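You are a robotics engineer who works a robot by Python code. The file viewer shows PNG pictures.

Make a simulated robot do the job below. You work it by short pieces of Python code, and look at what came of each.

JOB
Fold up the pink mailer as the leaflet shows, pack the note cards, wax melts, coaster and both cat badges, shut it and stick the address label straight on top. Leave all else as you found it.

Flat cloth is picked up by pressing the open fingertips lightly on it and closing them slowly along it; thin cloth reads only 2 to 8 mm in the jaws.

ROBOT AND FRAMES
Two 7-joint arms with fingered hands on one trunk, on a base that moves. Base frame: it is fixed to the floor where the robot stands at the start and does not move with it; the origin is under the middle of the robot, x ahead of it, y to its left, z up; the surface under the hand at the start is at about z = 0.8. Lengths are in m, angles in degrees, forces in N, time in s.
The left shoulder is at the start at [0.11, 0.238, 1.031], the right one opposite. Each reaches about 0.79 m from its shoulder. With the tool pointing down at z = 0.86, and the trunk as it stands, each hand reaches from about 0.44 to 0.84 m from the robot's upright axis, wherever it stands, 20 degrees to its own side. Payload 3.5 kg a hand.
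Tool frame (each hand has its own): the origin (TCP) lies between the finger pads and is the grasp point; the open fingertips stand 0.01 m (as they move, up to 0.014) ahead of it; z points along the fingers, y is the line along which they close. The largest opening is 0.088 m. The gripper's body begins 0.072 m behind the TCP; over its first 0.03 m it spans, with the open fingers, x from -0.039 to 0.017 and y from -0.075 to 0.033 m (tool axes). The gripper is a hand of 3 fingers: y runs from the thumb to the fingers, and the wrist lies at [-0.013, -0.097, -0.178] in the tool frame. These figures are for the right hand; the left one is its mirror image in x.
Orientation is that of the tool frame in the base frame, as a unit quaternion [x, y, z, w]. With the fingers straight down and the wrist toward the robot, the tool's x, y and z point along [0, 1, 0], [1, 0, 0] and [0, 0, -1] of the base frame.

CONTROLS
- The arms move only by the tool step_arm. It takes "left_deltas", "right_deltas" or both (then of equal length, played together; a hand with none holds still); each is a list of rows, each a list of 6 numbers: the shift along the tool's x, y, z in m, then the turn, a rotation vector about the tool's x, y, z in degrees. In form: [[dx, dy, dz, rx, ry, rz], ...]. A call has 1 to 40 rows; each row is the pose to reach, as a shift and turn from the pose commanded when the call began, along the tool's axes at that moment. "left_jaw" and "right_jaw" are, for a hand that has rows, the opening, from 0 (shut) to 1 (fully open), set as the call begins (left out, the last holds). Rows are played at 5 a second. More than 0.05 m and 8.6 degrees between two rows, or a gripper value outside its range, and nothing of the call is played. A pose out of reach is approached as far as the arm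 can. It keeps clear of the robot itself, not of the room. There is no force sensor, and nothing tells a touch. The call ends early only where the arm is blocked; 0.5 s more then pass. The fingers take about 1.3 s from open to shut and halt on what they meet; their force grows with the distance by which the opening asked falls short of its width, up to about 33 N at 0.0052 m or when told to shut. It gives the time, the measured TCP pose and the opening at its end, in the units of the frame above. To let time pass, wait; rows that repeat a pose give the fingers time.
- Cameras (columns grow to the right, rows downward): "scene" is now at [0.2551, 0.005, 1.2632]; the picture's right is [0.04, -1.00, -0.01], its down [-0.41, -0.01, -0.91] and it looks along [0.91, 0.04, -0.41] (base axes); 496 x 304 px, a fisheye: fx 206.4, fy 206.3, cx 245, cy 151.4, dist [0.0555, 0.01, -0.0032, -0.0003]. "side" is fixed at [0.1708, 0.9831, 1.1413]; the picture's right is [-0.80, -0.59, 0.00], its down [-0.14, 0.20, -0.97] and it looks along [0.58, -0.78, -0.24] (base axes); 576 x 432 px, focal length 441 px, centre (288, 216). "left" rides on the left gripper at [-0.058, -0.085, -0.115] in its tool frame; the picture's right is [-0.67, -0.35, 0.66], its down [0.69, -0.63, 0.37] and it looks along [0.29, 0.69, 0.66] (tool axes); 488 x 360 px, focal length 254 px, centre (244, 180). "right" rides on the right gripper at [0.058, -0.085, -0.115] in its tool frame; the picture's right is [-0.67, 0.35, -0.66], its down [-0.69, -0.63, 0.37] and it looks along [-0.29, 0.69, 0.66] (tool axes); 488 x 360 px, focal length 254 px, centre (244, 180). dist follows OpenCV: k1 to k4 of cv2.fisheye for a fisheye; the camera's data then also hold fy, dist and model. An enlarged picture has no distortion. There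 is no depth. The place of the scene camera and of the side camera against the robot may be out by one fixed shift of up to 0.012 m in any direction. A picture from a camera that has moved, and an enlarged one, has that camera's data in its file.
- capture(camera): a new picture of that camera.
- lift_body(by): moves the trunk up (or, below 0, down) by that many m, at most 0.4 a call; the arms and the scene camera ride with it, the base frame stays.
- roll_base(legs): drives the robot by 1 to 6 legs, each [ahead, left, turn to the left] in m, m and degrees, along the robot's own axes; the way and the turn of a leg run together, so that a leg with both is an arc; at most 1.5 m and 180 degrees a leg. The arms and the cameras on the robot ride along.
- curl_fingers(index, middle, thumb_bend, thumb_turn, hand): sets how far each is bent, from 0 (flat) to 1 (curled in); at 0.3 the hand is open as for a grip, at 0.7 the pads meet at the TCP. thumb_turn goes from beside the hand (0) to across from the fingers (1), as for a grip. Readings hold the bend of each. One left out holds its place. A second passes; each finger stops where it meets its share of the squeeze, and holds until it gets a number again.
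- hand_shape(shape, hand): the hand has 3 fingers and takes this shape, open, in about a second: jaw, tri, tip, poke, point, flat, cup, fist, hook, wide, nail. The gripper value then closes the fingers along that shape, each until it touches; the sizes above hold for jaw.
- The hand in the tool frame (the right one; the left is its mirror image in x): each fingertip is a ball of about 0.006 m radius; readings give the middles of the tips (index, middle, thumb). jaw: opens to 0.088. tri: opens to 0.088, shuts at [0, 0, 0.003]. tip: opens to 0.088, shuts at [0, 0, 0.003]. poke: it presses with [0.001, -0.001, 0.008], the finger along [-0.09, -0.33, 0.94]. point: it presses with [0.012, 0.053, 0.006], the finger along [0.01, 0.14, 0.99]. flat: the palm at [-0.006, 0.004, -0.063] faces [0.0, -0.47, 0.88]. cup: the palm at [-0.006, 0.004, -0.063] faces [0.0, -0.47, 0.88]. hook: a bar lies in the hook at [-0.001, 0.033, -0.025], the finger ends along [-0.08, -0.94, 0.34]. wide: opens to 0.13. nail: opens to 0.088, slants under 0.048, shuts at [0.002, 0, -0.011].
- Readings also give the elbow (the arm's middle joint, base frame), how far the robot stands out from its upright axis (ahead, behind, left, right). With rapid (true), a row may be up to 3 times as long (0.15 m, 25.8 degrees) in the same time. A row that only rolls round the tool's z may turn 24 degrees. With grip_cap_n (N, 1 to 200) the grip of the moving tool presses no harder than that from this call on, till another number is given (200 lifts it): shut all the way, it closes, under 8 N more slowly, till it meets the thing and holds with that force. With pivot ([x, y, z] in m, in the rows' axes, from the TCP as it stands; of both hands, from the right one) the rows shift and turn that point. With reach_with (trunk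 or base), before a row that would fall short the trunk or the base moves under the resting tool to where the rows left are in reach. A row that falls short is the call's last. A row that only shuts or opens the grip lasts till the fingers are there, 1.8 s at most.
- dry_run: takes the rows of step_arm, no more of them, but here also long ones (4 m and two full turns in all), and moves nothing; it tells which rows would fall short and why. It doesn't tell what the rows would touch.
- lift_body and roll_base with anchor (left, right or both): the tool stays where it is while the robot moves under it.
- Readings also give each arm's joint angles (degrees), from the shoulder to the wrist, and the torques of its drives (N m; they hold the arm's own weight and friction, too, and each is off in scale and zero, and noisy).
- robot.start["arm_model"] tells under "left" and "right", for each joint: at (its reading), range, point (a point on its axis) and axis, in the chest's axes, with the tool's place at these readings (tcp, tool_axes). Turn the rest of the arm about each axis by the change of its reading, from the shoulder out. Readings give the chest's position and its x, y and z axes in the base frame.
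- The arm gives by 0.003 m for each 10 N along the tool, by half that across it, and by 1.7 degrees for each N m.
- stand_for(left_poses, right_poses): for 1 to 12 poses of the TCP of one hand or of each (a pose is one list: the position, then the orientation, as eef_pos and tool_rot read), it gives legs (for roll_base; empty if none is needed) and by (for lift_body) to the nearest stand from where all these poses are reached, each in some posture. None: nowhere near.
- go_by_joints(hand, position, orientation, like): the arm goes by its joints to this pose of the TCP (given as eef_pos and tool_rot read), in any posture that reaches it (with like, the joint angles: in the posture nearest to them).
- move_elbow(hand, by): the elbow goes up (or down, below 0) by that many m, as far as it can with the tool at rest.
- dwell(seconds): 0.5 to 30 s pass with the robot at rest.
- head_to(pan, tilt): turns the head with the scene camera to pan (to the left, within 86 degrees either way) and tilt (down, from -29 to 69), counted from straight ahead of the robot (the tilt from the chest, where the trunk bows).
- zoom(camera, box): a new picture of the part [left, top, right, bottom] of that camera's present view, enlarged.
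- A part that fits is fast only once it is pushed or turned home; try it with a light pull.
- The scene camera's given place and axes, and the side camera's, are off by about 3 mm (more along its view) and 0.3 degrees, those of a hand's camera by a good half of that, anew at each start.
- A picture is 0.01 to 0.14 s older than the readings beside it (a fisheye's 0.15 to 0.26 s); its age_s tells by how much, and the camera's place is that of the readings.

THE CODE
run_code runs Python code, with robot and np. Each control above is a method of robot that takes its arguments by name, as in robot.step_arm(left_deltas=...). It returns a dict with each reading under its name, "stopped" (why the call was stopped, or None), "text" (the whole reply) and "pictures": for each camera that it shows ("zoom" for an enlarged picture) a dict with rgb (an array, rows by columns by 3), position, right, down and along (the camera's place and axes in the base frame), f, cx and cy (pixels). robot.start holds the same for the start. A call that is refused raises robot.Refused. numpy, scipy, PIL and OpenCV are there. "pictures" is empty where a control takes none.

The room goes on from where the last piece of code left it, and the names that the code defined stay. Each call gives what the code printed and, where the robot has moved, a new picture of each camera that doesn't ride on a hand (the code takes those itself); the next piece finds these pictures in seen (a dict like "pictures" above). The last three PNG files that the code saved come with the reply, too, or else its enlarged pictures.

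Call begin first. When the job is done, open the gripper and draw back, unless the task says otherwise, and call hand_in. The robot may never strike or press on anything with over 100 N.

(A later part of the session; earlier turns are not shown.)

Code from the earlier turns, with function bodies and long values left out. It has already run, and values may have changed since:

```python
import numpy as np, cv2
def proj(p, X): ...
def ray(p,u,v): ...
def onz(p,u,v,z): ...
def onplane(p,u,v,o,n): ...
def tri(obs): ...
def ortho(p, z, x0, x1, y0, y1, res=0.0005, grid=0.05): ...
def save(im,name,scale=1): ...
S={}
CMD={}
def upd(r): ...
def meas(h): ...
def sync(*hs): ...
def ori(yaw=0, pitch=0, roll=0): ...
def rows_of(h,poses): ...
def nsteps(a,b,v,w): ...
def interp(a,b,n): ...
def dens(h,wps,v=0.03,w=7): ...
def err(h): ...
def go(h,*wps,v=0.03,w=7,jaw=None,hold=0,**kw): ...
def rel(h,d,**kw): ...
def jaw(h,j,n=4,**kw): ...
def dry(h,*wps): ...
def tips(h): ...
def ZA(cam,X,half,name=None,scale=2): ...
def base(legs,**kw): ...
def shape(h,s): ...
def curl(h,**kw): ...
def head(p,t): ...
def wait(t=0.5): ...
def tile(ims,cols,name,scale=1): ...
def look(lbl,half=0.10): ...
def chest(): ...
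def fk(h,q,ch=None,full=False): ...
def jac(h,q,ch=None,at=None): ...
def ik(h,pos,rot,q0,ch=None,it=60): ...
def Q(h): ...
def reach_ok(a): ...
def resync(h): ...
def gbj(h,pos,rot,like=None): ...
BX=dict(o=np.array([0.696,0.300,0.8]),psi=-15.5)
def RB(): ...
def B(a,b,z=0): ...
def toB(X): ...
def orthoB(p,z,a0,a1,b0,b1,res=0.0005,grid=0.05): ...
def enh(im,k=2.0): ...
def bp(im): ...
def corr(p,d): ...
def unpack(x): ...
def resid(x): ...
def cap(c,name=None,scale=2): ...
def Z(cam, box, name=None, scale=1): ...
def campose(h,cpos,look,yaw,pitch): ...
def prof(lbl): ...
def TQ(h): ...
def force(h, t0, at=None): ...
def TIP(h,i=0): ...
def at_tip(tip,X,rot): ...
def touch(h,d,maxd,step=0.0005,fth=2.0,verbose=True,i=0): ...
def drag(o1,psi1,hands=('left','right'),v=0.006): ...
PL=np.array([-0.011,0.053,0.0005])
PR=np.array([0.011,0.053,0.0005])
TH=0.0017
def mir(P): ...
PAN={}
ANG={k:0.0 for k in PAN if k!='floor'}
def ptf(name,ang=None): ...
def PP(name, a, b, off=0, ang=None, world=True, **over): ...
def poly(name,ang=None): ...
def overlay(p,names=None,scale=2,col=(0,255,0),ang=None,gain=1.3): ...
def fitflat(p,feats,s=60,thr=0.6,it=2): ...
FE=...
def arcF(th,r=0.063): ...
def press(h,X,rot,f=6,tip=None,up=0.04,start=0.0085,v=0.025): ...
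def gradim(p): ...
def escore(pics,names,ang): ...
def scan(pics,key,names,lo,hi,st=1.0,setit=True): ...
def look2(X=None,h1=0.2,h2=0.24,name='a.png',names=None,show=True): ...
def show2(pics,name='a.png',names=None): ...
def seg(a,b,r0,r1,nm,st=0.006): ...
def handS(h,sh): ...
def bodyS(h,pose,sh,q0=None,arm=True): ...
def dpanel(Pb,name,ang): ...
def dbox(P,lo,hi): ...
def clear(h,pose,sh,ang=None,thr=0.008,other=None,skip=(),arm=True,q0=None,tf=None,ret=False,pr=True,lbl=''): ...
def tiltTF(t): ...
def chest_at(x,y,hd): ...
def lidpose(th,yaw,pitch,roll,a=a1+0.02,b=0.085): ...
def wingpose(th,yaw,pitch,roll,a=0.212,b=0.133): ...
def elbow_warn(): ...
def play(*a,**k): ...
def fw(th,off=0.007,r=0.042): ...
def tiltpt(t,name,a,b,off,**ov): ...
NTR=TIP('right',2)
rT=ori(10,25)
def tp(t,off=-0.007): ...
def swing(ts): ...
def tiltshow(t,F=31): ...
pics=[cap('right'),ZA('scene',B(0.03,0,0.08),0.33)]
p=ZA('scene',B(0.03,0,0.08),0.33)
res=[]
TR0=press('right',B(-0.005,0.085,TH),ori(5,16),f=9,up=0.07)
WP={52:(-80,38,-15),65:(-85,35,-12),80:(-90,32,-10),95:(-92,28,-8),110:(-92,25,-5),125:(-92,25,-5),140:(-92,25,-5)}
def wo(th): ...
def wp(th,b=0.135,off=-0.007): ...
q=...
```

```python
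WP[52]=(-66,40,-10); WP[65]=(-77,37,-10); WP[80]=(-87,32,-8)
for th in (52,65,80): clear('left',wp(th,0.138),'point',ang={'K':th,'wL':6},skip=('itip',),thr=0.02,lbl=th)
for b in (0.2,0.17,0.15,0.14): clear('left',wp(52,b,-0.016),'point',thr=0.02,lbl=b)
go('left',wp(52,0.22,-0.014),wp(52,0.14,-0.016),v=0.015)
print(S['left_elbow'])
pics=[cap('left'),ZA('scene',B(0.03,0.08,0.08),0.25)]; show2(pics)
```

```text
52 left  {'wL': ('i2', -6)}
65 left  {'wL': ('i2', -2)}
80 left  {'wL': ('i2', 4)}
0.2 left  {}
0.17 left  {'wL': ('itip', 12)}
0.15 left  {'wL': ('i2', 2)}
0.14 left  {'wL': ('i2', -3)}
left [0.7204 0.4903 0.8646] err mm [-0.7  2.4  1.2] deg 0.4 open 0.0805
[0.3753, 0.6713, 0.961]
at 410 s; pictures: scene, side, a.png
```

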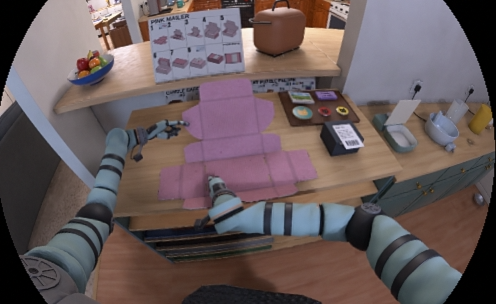

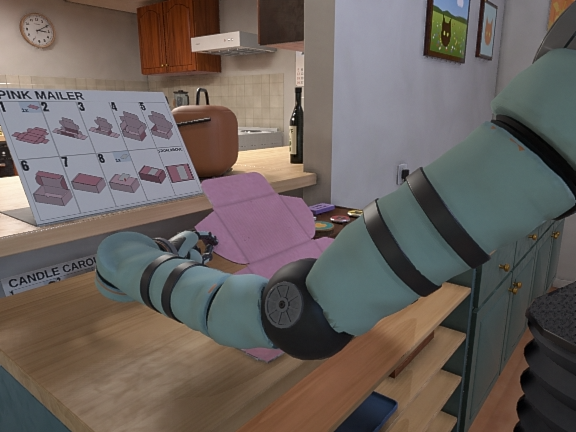

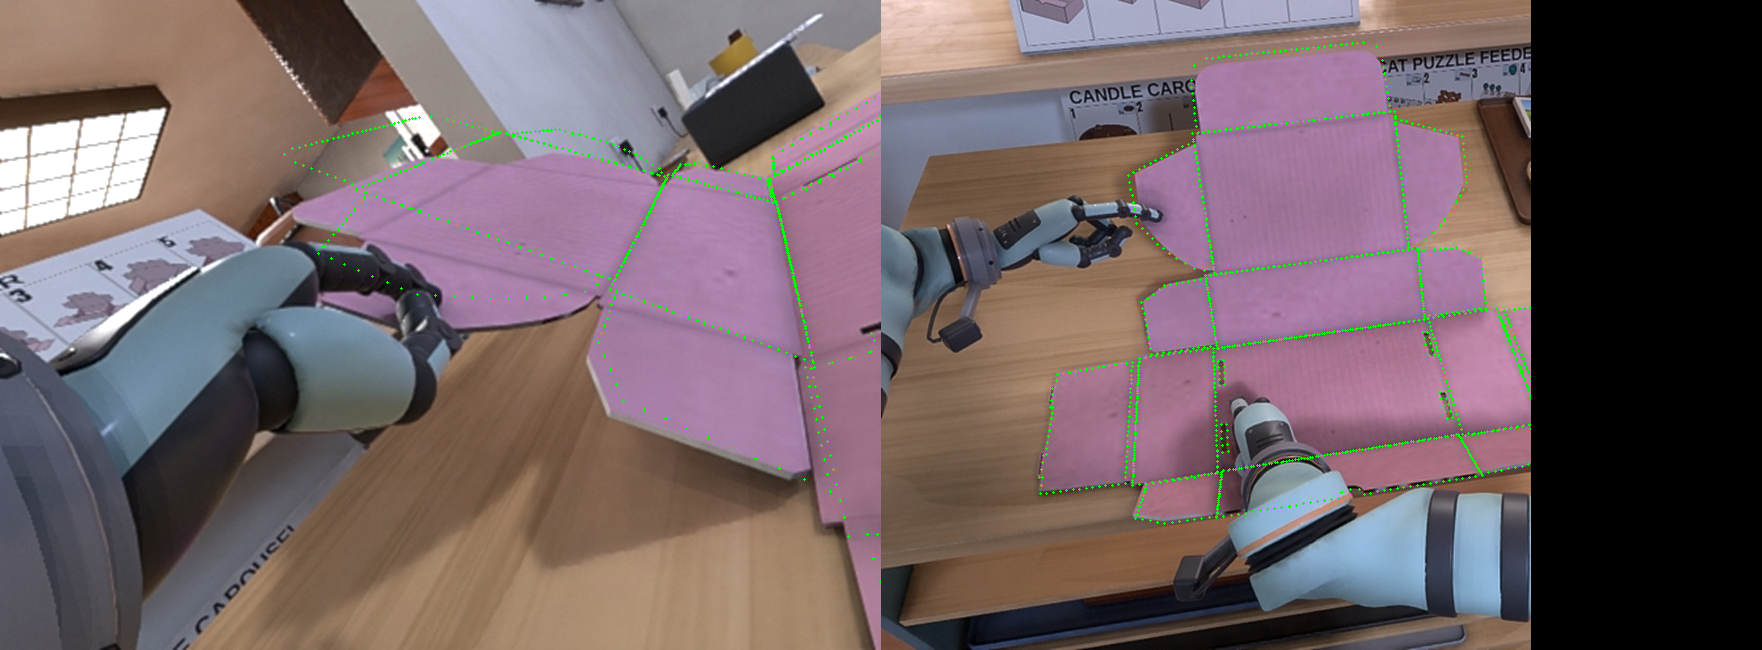

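```python
go('left',wp(52,0.20,-0.012),v=0.015)
def fitall(pics,keys,names=None,pose=False,rng=8,it=3):
    names=names or list(PAN)
    for k in range(it):
        r=rng/(1+k)
        for key in keys:
            ts=ANG[key]+np.linspace(-r,r,17); s=[escore(pics,names,{**ANG,key:t}) for t in ts]; ANG[key]=round(float(ts[np.argmax(s)]),1)
        if pose:
            for ax in range(3):
                o,ps=BX['o'].copy(),BX['psi']; best=None
                for d in np.linspace(-1,1,13)/(1+k):
                    BX['o']=o+(np.eye(3)[ax]*d*0.006 if ax<2 else 0); BX['psi']=ps+(d*2.5 if ax==2 else 0)
                    s=escore(pics,names,ANG)
                    if best is None or s>best[0]: best=(s,BX['o'].copy(),BX['psi'])
                BX['o'],BX['psi']=best[1],best[2]
    print({k:ANG[k] for k in keys},np.round(BX['o'],4),round(BX['psi'],2),'score %.3f'%escore(pics,names,ANG))
pics=[cap('left'),ZA('scene',B(0.03,0.0,0.08),0.3),ZA('side',B(0.12,0.0,0.1),0.22)]
ANG['K']=48; ANG['lid']=-3
fitall(pics,['K','lid','tuck','F'],pose=True); show2(pics[:2])
```

```text
left [0.7188 0.5498 0.8657] err mm [-1.   1.8 -0.2] deg 0.2 open 0.0805
{'K': 47.0, 'lid': -3.0, 'tuck': -1.0, 'F': 30.3} [0.5652 0.3166 0.8   ] -2.36 score 0.240
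at 412 s; pictures: scene, side, a.png
```

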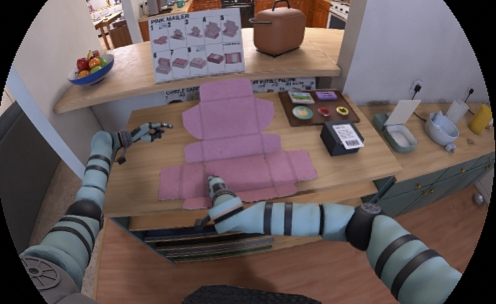

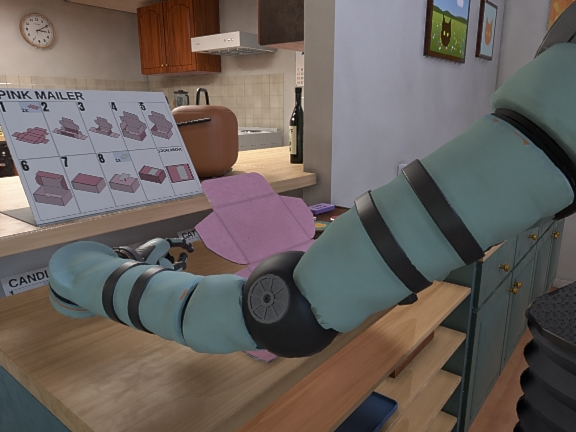

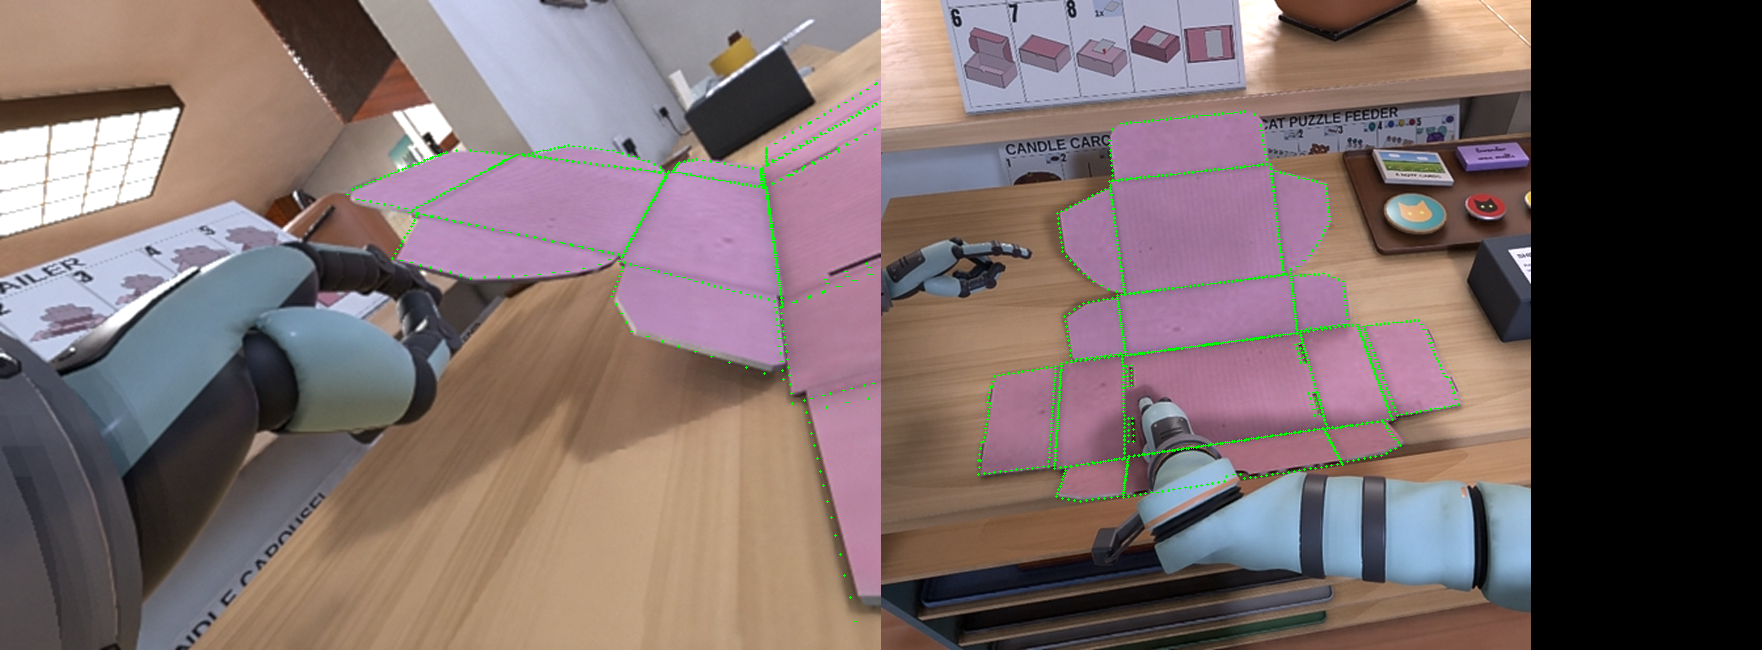

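```python
WP={47:(-62,42,-10),56:(-69,40,-10),65:(-77,37,-10),80:(-87,32,-8),95:(-92,28,-8),110:(-92,25,-5),125:(-92,25,-5),145:(-92,25,-5)}
go('left',wp(47,0.19,-0.016),wp(47,0.15,-0.016),v=0.012)
p0=cap('left'); T0=TQ('left')
def lift(ts,b=0.137):
    go('left',*[wp(t,b,-0.009) for t in ts],v=0.008,quiet=True,hold=1)
    print(ts[-1],np.round(RB().inv().apply(force('left',T0)),1),np.round(force('right',TR0),1),S['left_elbow'])
lift([49],0.144); lift([56],0.14); lift([63,70]); lift([77,84])
ANG['K']=76; ANG['lid']=4; ANG['wL']=8
pics=[cap('left'),ZA('scene',B(0.03,0.0,0.08),0.3),ZA('side',B(0.1,0.0,0.12),0.22)]
fitall(pics,['K','lid','wL'],rng=10); show2([p0]+pics[:2])
```

```text
left [0.7308 0.4984 0.8513] err mm [-1.   1.9  1. ] deg 0.4 open 0.0002
49 [ 0.4 -0.7 -0.1] [-1.  -0.6 11.1] [0.3731, 0.6711, 0.9537]
56 [-0.1 -0.7 -0. ] [-2.3 -1.6 12.8] [0.3829, 0.6752, 0.9667]
70 [-0.6 -0.4 -0.5] [-1.1 -0.9 11.9] [0.4009, 0.6816, 0.9901]
84 [-0.3 -2.  -1.2] [-1.  -0.4 11.5] [0.4018, 0.6895, 1.0003]
{'K': 78.5, 'lid': 4.0, 'wL': 8.4} [0.5652 0.3166 0.8   ] -2.36 score 0.236
at 418 s; pictures: scene, side
```

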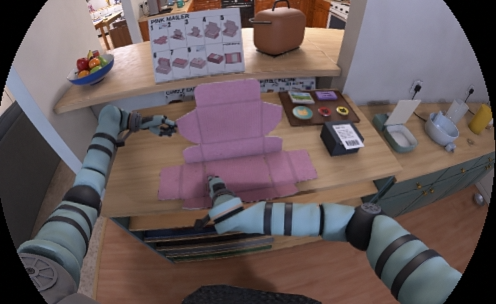

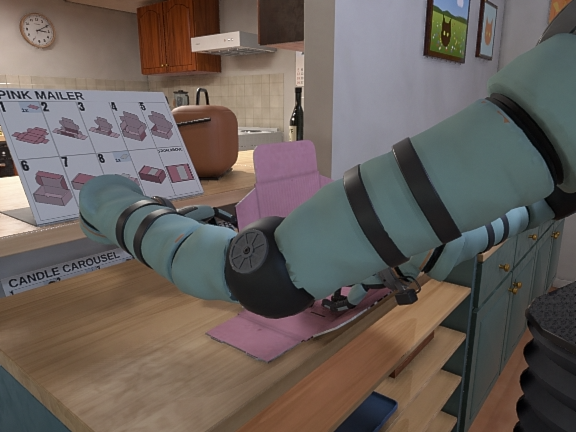

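```python
ANG['lid']=-3; ANG['wL']=0
def lift(ts,b=0.125):
    go('left',*[at_tip(PL,PP('lid',0.205,b,-0.009,K=t,lid=-3),ori(*wo(t))) for t in ts],v=0.008,quiet=True,hold=1)
    print(ts[-1],np.round(RB().inv().apply(force('left',T0)),1),np.round(force('right',TR0),1),S['left_elbow'])
lift([92,100]); lift([108,116]); lift([124,130])
ANG.update(K=122,lid=5,wL=8)
def views(X=None,hands=('left',)):
    X=B(0.0,0,0.1) if X is None else X
    return [cap(h) for h in hands]+[ZA('scene',X,0.3),ZA('side',X,0.24)]
def show2(pics,name='a.png',names=None):
    H=650 if len(pics)<3 else 520
    ims=[overlay(p,names,scale=H/p['rgb'].shape[0]) for p in pics]; h=min(i.shape[0] for i in ims)
    save(np.hstack([i[:h] for i in ims]),name)
pics=views(); fitall(pics,['K','lid','wL'],rng=8); show2(pics)
```

```text
100 [-0.2 -3.  -1.9] [-0.2 -0.5 11. ] [0.3836, 0.7041, 0.9911]
116 [-0.3 -4.7 -1.6] [-2.1 -1.5 12.3] [0.3536, 0.7285, 0.9698]
130 [-0.4 -4.  -1.1] [-0.3 -0.2 11.4] [0.3295, 0.7374, 0.957]
{'K': 125.3, 'lid': 3.5, 'wL': 6.2} [0.5652 0.3166 0.8   ] -2.36 score 0.346
at 423 s; pictures: scene, side, a.png
```

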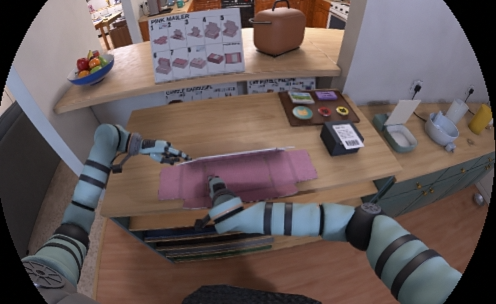

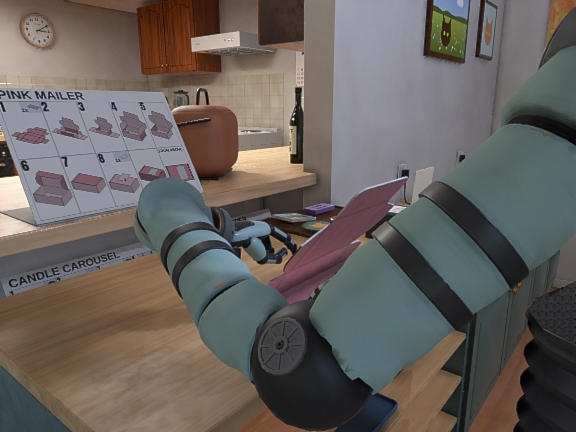

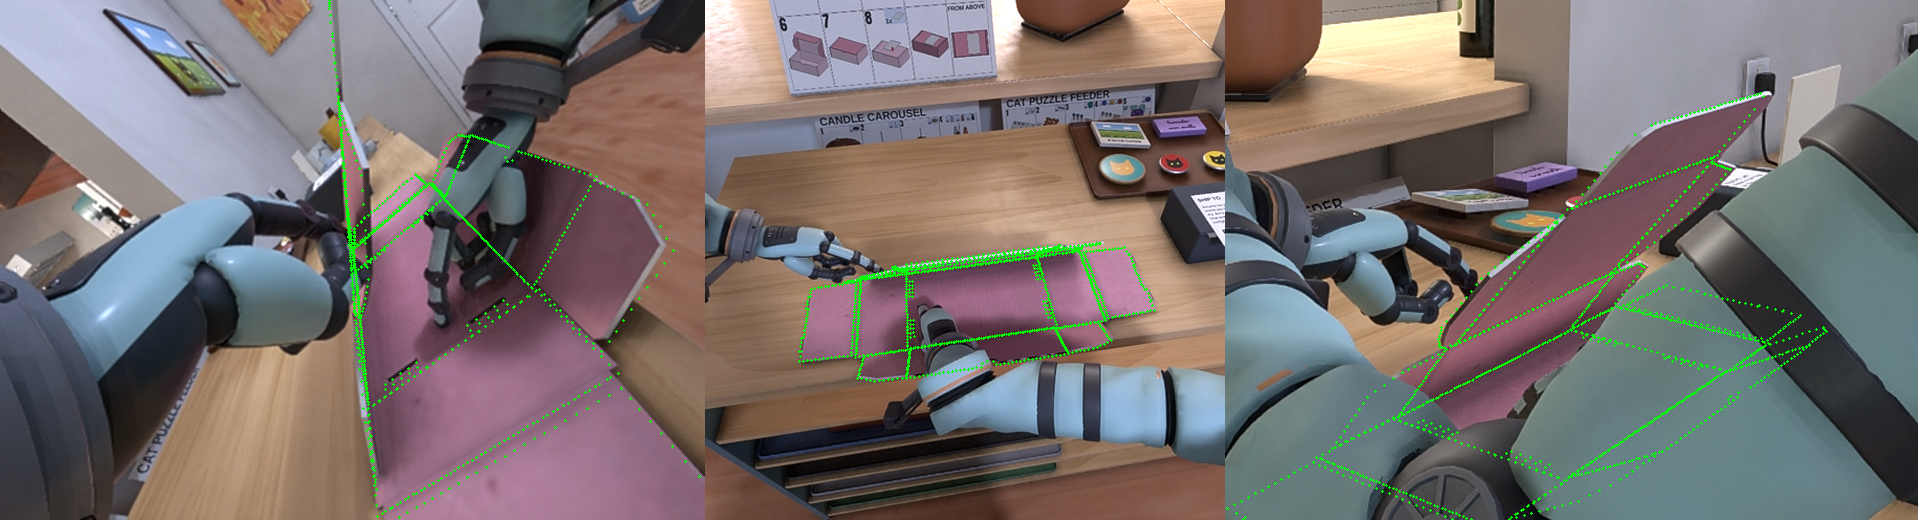

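```python
lift([122,114,106,98,90,82,78])
ANG.update(K=90,lid=0,wL=0)
pics=views(); fitall(pics,['K','lid','wL','tuck'],rng=10); show2(pics)
```

```text
78 [-1.4 -1.6 -0.4] [-0.2 -0.3 11.9] [0.407, 0.6817, 0.9983]
{'K': 83.8, 'lid': 0.0, 'wL': 3.1, 'tuck': -1.0} [0.5652 0.3166 0.8   ] -2.36 score 0.263
at 428 s; pictures: scene, side, a.png
```

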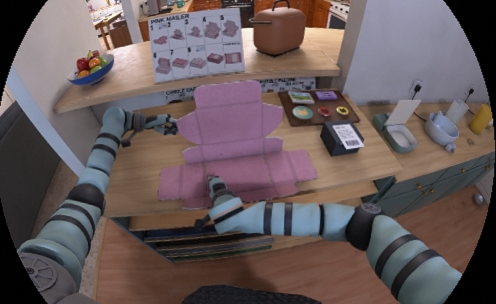

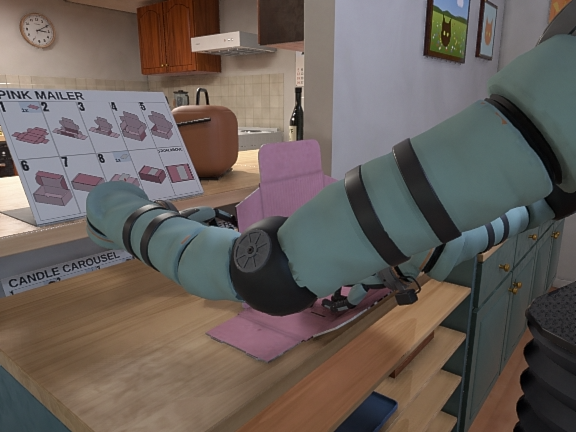

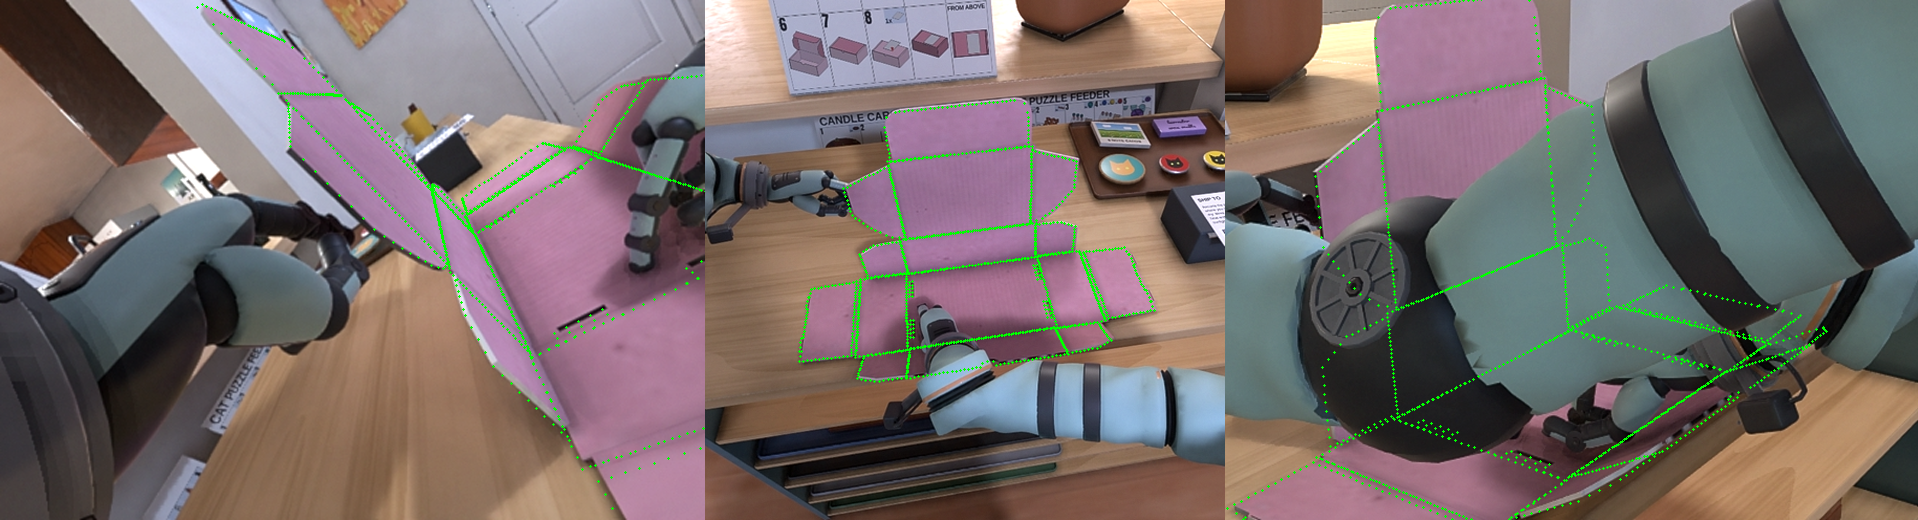

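```python
lift([86,94,102,110,118,126,132,137])
ANG.update(K=132,lid=4,wL=7)
pics=views(); fitall(pics,['K','lid','wL'],rng=6); show2(pics,'b.png')
lift([130,122,114,106,98,90,84])
ANG.update(K=89,lid=0,wL=3)
pics=views(); fitall(pics,['K','lid','wL','tuck'],rng=6)
```

```text
137 [ 0.  -4.1 -1.5] [-2.1 -0.8 12.8] [0.3158, 0.7423, 0.9489]
{'K': 133.2, 'lid': 3.2, 'wL': 3.6} [0.5652 0.3166 0.8   ] -2.36 score 0.297
84 [-1.8 -1.8 -0.5] [-1.2 -0.2 11.7] [0.4031, 0.6845, 1.0001]
{'K': 95.0, 'lid': 0.8, 'wL': 0.8, 'tuck': -3.4} [0.5652 0.3166 0.8   ] -2.36 score 0.274
at 437 s; pictures: scene, side, b.png
```

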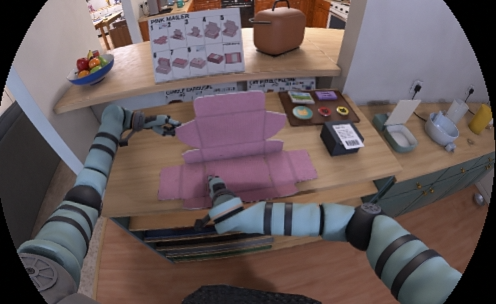

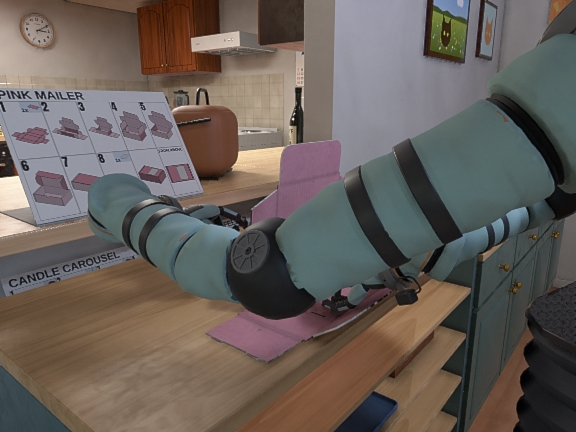

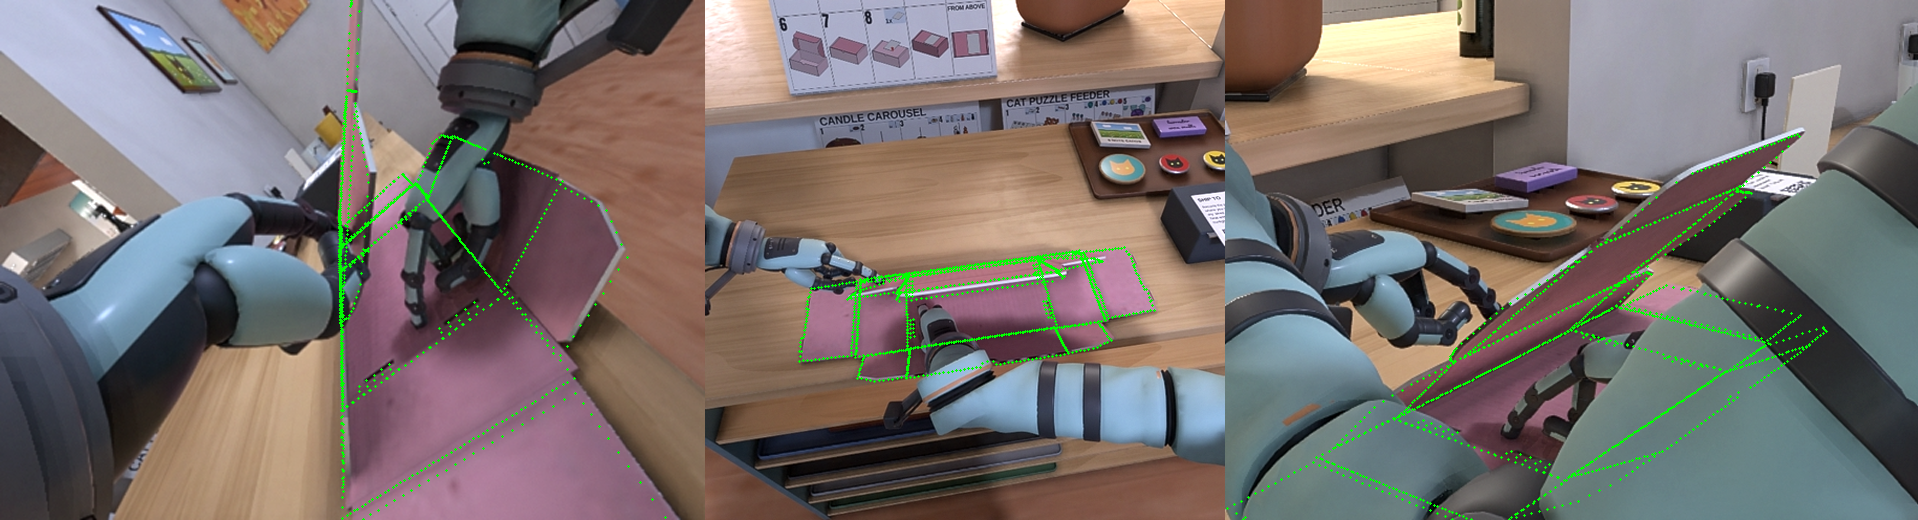

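```python
wait(5)
pics=views(); fitall(pics,['K','lid','wL','tuck'],rng=4)
def wq(t,b,off,a=0.19): return at_tip(PL,PP('lid',a,b,off,K=t,lid=0),ori(-85,25,0))
go('left',wq(86,0.20,-0.009),wq(104,0.20,0.009),wq(100,0.105,0.009),v=0.015)
for t in (100,90,78): clear('left',wq(t,0.105,0.007),'point',ang={'K':t,'lid':0},skip=('itip',),thr=0.015,other=(CMD['right'],'point'),lbl=t)
go('left',wq(90,0.105,0.007),wq(80,0.105,0.007),wq(74,0.105,0.007),v=0.006,hold=2)
ANG.update(K=76,lid=-2,wL=0); pics=views(); fitall(pics,['K','lid','wL','tuck'],rng=6)
go('left',wq(85,0.105,0.007),wq(100,0.105,0.009),v=0.006,hold=2)
ANG.update(K=91,lid=0,wL=0); pics=views(); fitall(pics,['K','lid','wL','tuck'],rng=6); show2(pics)
```

```text
{'K': 95.0, 'lid': 0.8, 'wL': 0.1, 'tuck': -3.6} [0.5652 0.3166 0.8   ] -2.36 score 0.276
left [0.6129 0.4694 0.8995] err mm [-1.9  0.5  2.6] deg 0.5 open 0.0804
100 left  {'lid': ('i2', 12), 'wL': ('palm', -9)}
90 left  {'lid': ('i2', 12), 'wL': ('palm', -4)}
78 left  {'lid': ('i2', 12), 'wL': ('m1', -8)}
left [0.6707 0.4671 0.8977] err mm [-0.8  0.5  0.2] deg 0.4 open 0.0804
{'K': 73.4, 'lid': -2.4, 'wL': -4.9, 'tuck': -3.5} [0.5652 0.3166 0.8   ] -2.36 score 0.254
left [0.6125 0.4707 0.897 ] err mm [-2.3  1.8  0.1] deg 0.5 open 0.0804
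{'K': 84.2, 'lid': -6.4, 'wL': -10.5, 'tuck': -2.7} [0.5652 0.3166 0.8   ] -2.36 score 0.262
at 451 s; pictures: scene, side, a.png
```

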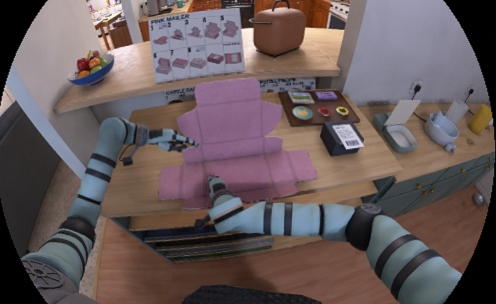

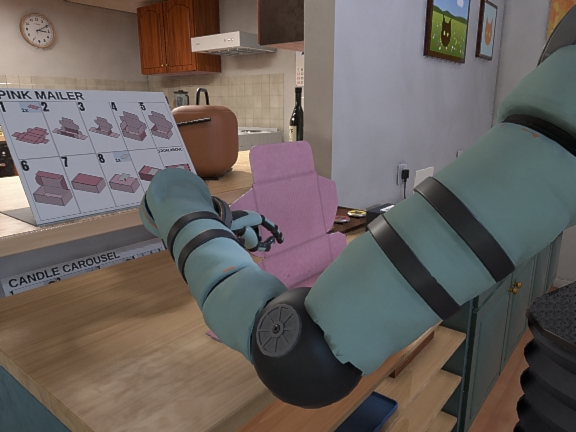

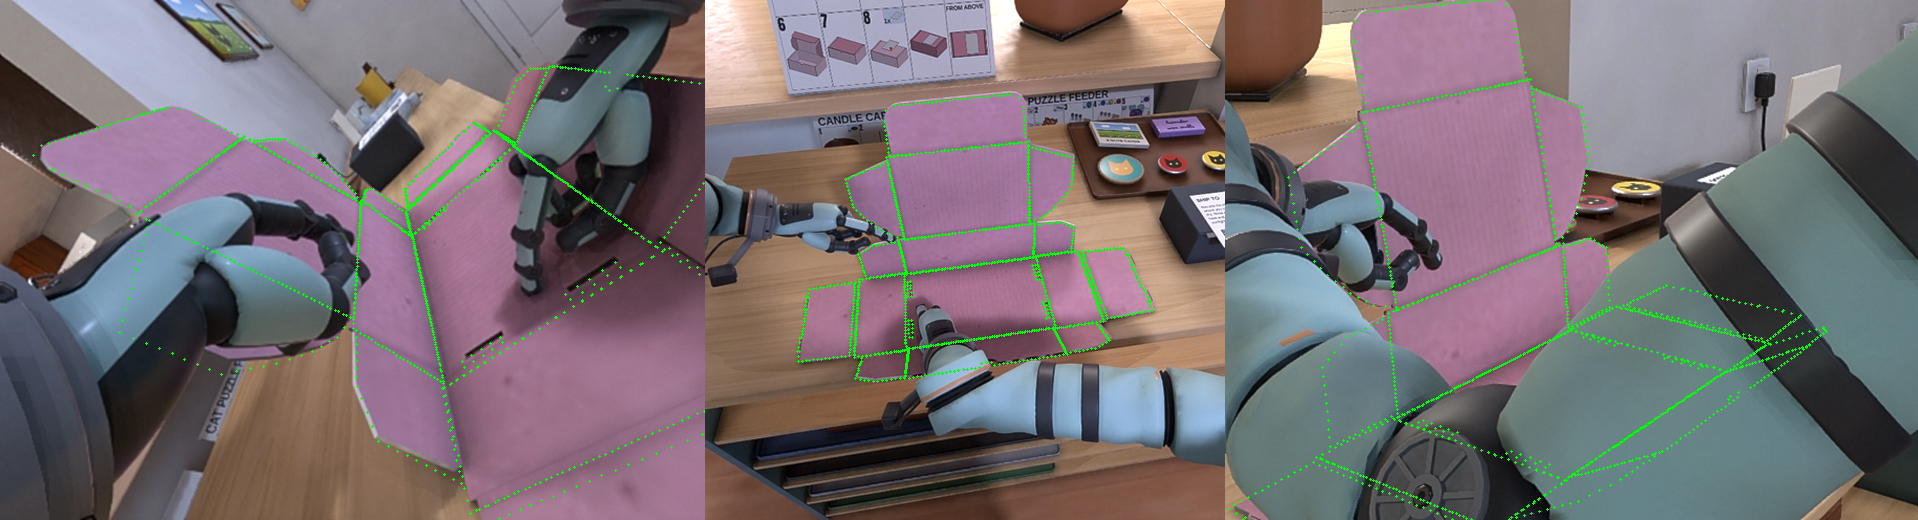

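```python
rel('left',RB().apply([-0.035,0.0,0]),v=0.01,quiet=True); rel('left',RB().apply([0.0,0.11,0]))
ANG.update(K=88,lid=-2,wL=-3); pics=views(); fitall(pics,['K','lid','wL','tuck'],rng=8); show2(pics)
```

```text
left [0.5813 0.5814 0.8976] err mm [-3.1  1.1  0.7] deg 0.4 open 0.0804
{'K': 81.0, 'lid': -2.3, 'wL': -3.0, 'tuck': -3.2} [0.5652 0.3166 0.8   ] -2.36 score 0.277
at 454 s; pictures: scene, side, a.png
```

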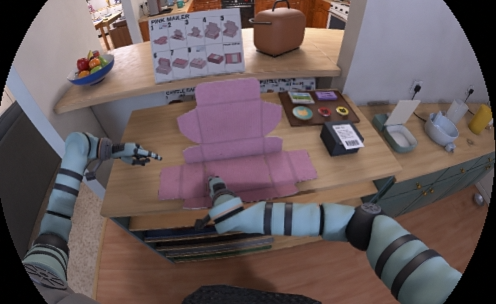

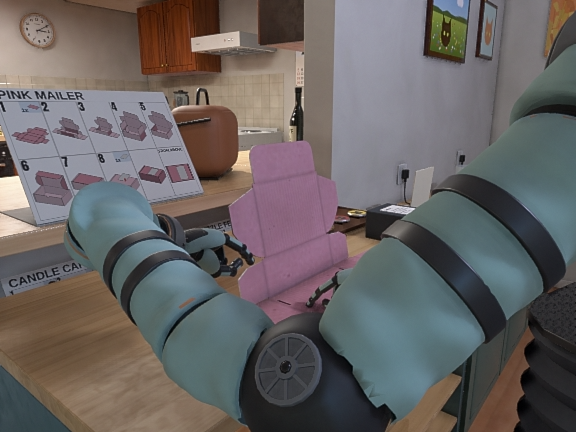

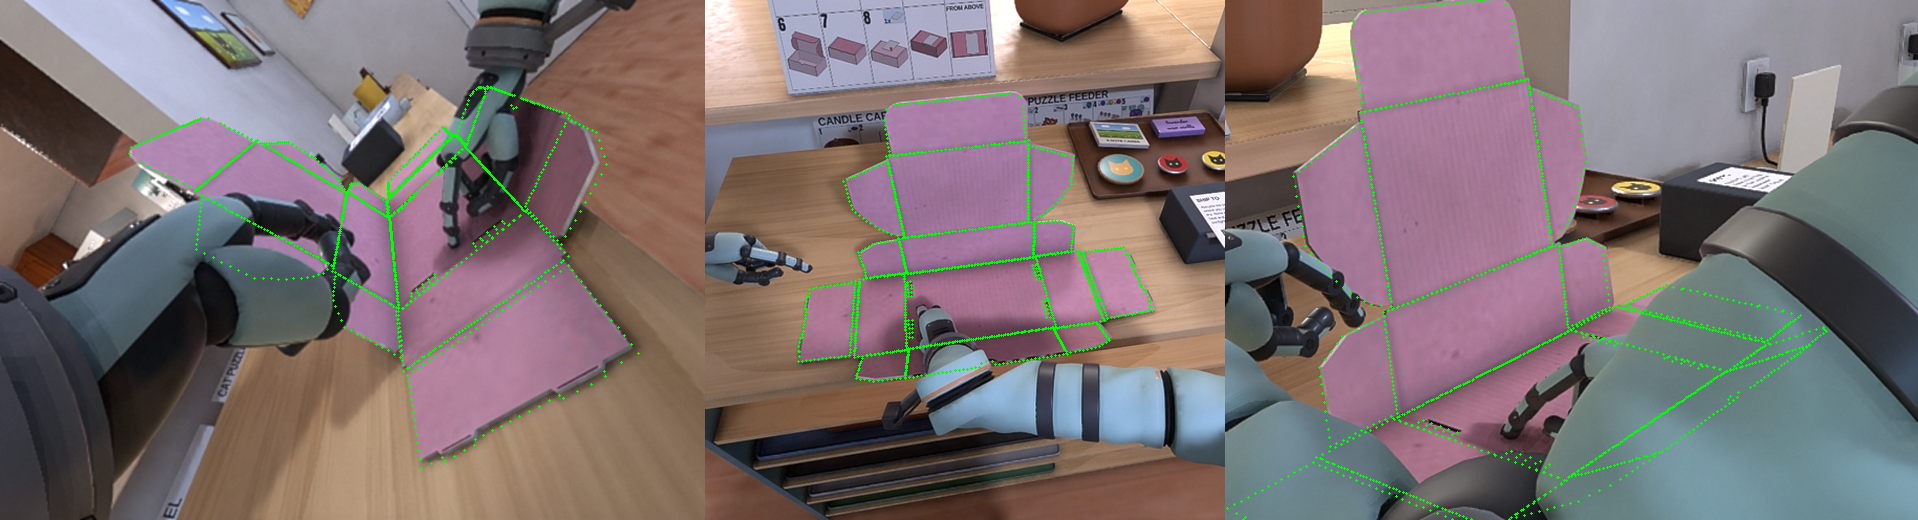

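```python
go('left',at_tip(PL,PP('lid',0.205,0.21,-0.016,K=78,lid=-3),ori(*wo(80))),at_tip(PL,PP('lid',0.205,0.13,-0.016,K=78,lid=-3),ori(*wo(80))),v=0.015)
lift([86,94,102,110,118,126,133])
ANG.update(K=129,lid=4,wL=6)
pics=views(); fitall(pics,['K','lid','wL'],rng=4)
lift([126,118,110,102,94,86,80])
ANG.update(K=89,lid=0,wL=0)
pics=views(); fitall(pics,['K','lid','wL','tuck'],rng=6); show2(pics)
```

```text
left [0.6895 0.4886 0.9009] err mm [-1.2  1.4  0.5] deg 0.6 open 0.0804
133 [-1.  -3.7 -1.2] [-2.1 -0.8 12.4] [0.3272, 0.7521, 0.9603]
{'K': 128.0, 'lid': 4.2, 'wL': 4.2} [0.5652 0.3166 0.8   ] -2.36 score 0.317
80 [-1.5 -2.5 -0.6] [-0.7 -0.5 11.3] [0.4064, 0.6844, 0.9998]
{'K': 95.0, 'lid': 5.2, 'wL': 2.0, 'tuck': -9.2} [0.5652 0.3166 0.8   ] -2.36 score 0.296
at 467 s; pictures: scene, side, a.png
```

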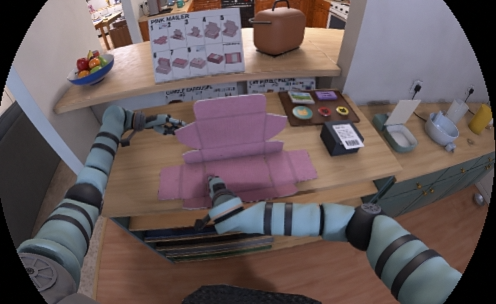

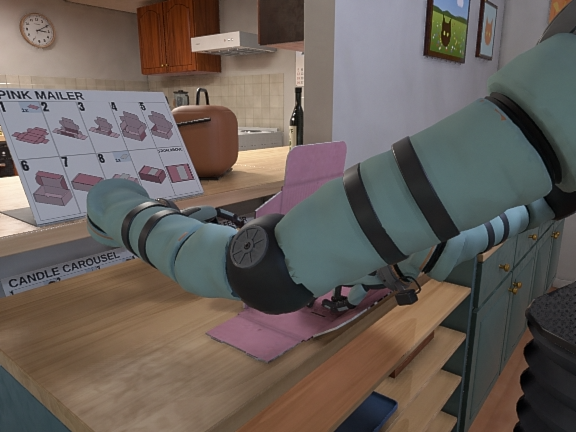

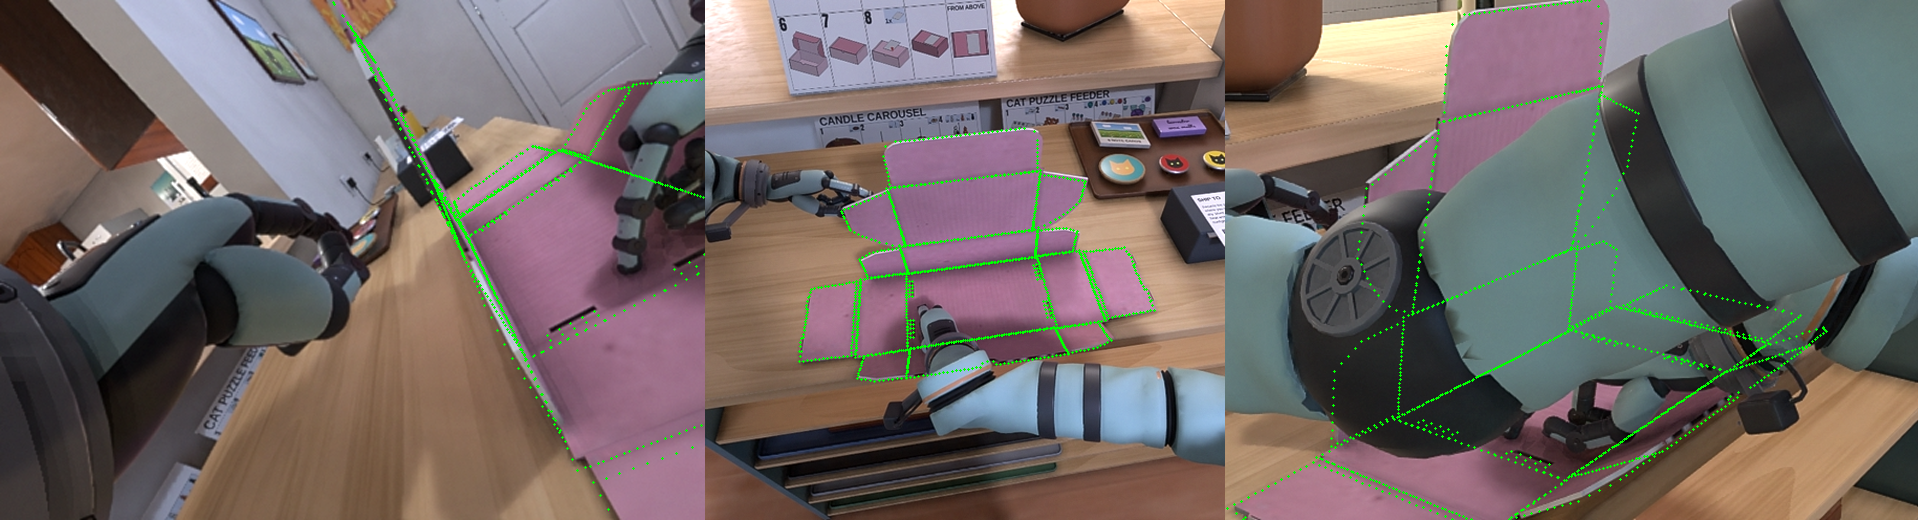

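```python
ANG.update(K=98,lid=0,wL=0,tuck=0); fitall(pics,['K','lid','wL','tuck'],rng=4)
def wq(t,b,off,a=0.175): return at_tip(PL,PP('lid',a,b,off,K=t,lid=0),ori(-55,25,0))
for t in (104,92,80): clear('left',wq(t,0.09,0.007),'point',ang={'K':t,'lid':0},skip=('itip',),thr=0.015,other=(CMD['right'],'point'),lbl=t)
go('left',at_tip(PL,PP('lid',0.205,0.22,-0.016,K=80,lid=-3),ori(*wo(80))),wq(108,0.21,0.009),wq(106,0.09,0.009),v=0.015)
go('left',wq(98,0.09,0.007),wq(90,0.09,0.007),wq(83,0.09,0.007),v=0.005,hold=2)
ANG.update(K=84); pics=views(); fitall(pics,['K','lid'],rng=5)
go('left',wq(92,0.09,0.007),wq(104,0.09,0.009),v=0.006,hold=2)
ANG.update(K=91,lid=0); pics=views(); fitall(pics,['K','lid','wL','tuck'],rng=6); show2(pics)
```

```text
{'K': 98.5, 'lid': -2.5, 'wL': 2.5, 'tuck': 0.8} [0.5652 0.3166 0.8   ] -2.36 score 0.294
104 left  {'lid': ('i2', 4), 'wL': ('palm', -2)}
92 left  {'lid': ('i2', 5), 'wL': ('m1', 3)}
80 left  {'lid': ('i2', 6), 'wL': ('m1', 5)}
left [0.5772 0.4527 0.8795] err mm [-3.6  1.6  0.8] deg 0.3 open 0.0806
left [0.6211 0.4495 0.884 ] err mm [-3.6  0.2 -1.4] deg 0.2 open 0.0806
{'K': 87.3, 'lid': -3.8} [0.5652 0.3166 0.8   ] -2.36 score 0.245
left [0.5807 0.4511 0.8806] err mm [-3.6  0.2  0.6] deg 0.2 open 0.0806
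{'K': 86.5, 'lid': -1.7, 'wL': 0.9, 'tuck': -2.2} [0.5652 0.3166 0.8   ] -2.36 score 0.282
at 476 s; pictures: scene, side, a.png
```

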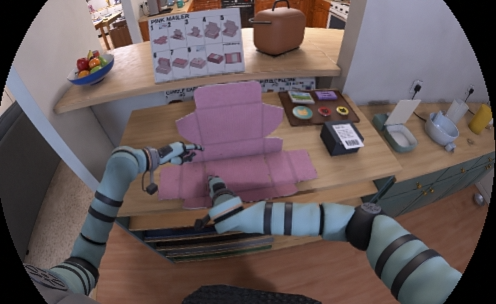

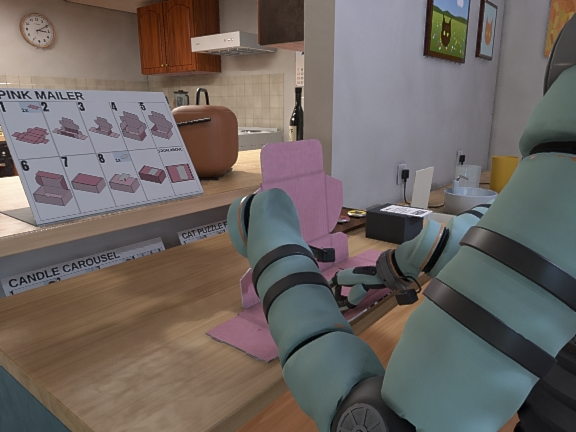

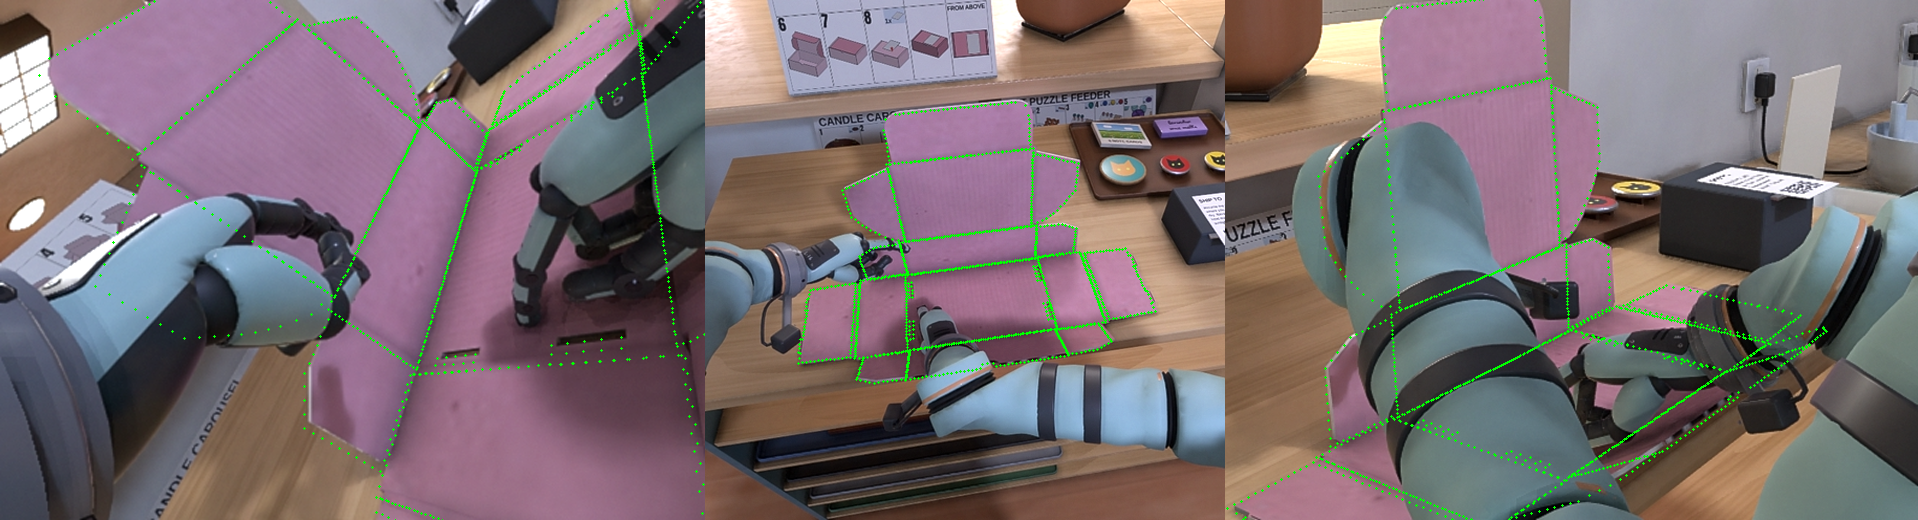

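```python
go('left',wq(104,0.21,0.009),at_tip(PL,PP('lid',0.205,0.22,-0.016,K=82,lid=-3),ori(*wo(80))),at_tip(PL,PP('lid',0.205,0.13,-0.016,K=82,lid=-3),ori(*wo(80))),v=0.015)
lift([90,98,106,114,120])
ANG.update(K=116,lid=3,wL=4); pics=views(); fitall(pics,['K','lid','wL'],rng=4)
lift([112,104,96,88,80])
ANG.update(K=90,lid=0,wL=1); pics=views(); fitall(pics,['K','lid','wL','tuck'],rng=6,it=4); show2(pics)
```

```text
left [0.6803 0.4877 0.9031] err mm [-1.3  0.1 -0.3] deg 0.4 open 0.0806
120 [-0.9 -5.5 -2.4] [-3.6 -0.6 13. ] [0.3516, 0.744, 0.9757]
{'K': 116.8, 'lid': 2.4, 'wL': 3.0} [0.5652 0.3166 0.8   ] -2.36 score 0.300
80 [-1.3 -3.1 -1. ] [-0.2  0.3 11.5] [0.4059, 0.6875, 1.0042]
{'K': 96.0, 'lid': 1.1, 'wL': 2.0, 'tuck': -0.2} [0.5652 0.3166 0.8   ] -2.36 score 0.300
at 488 s; pictures: scene, side, a.png
```

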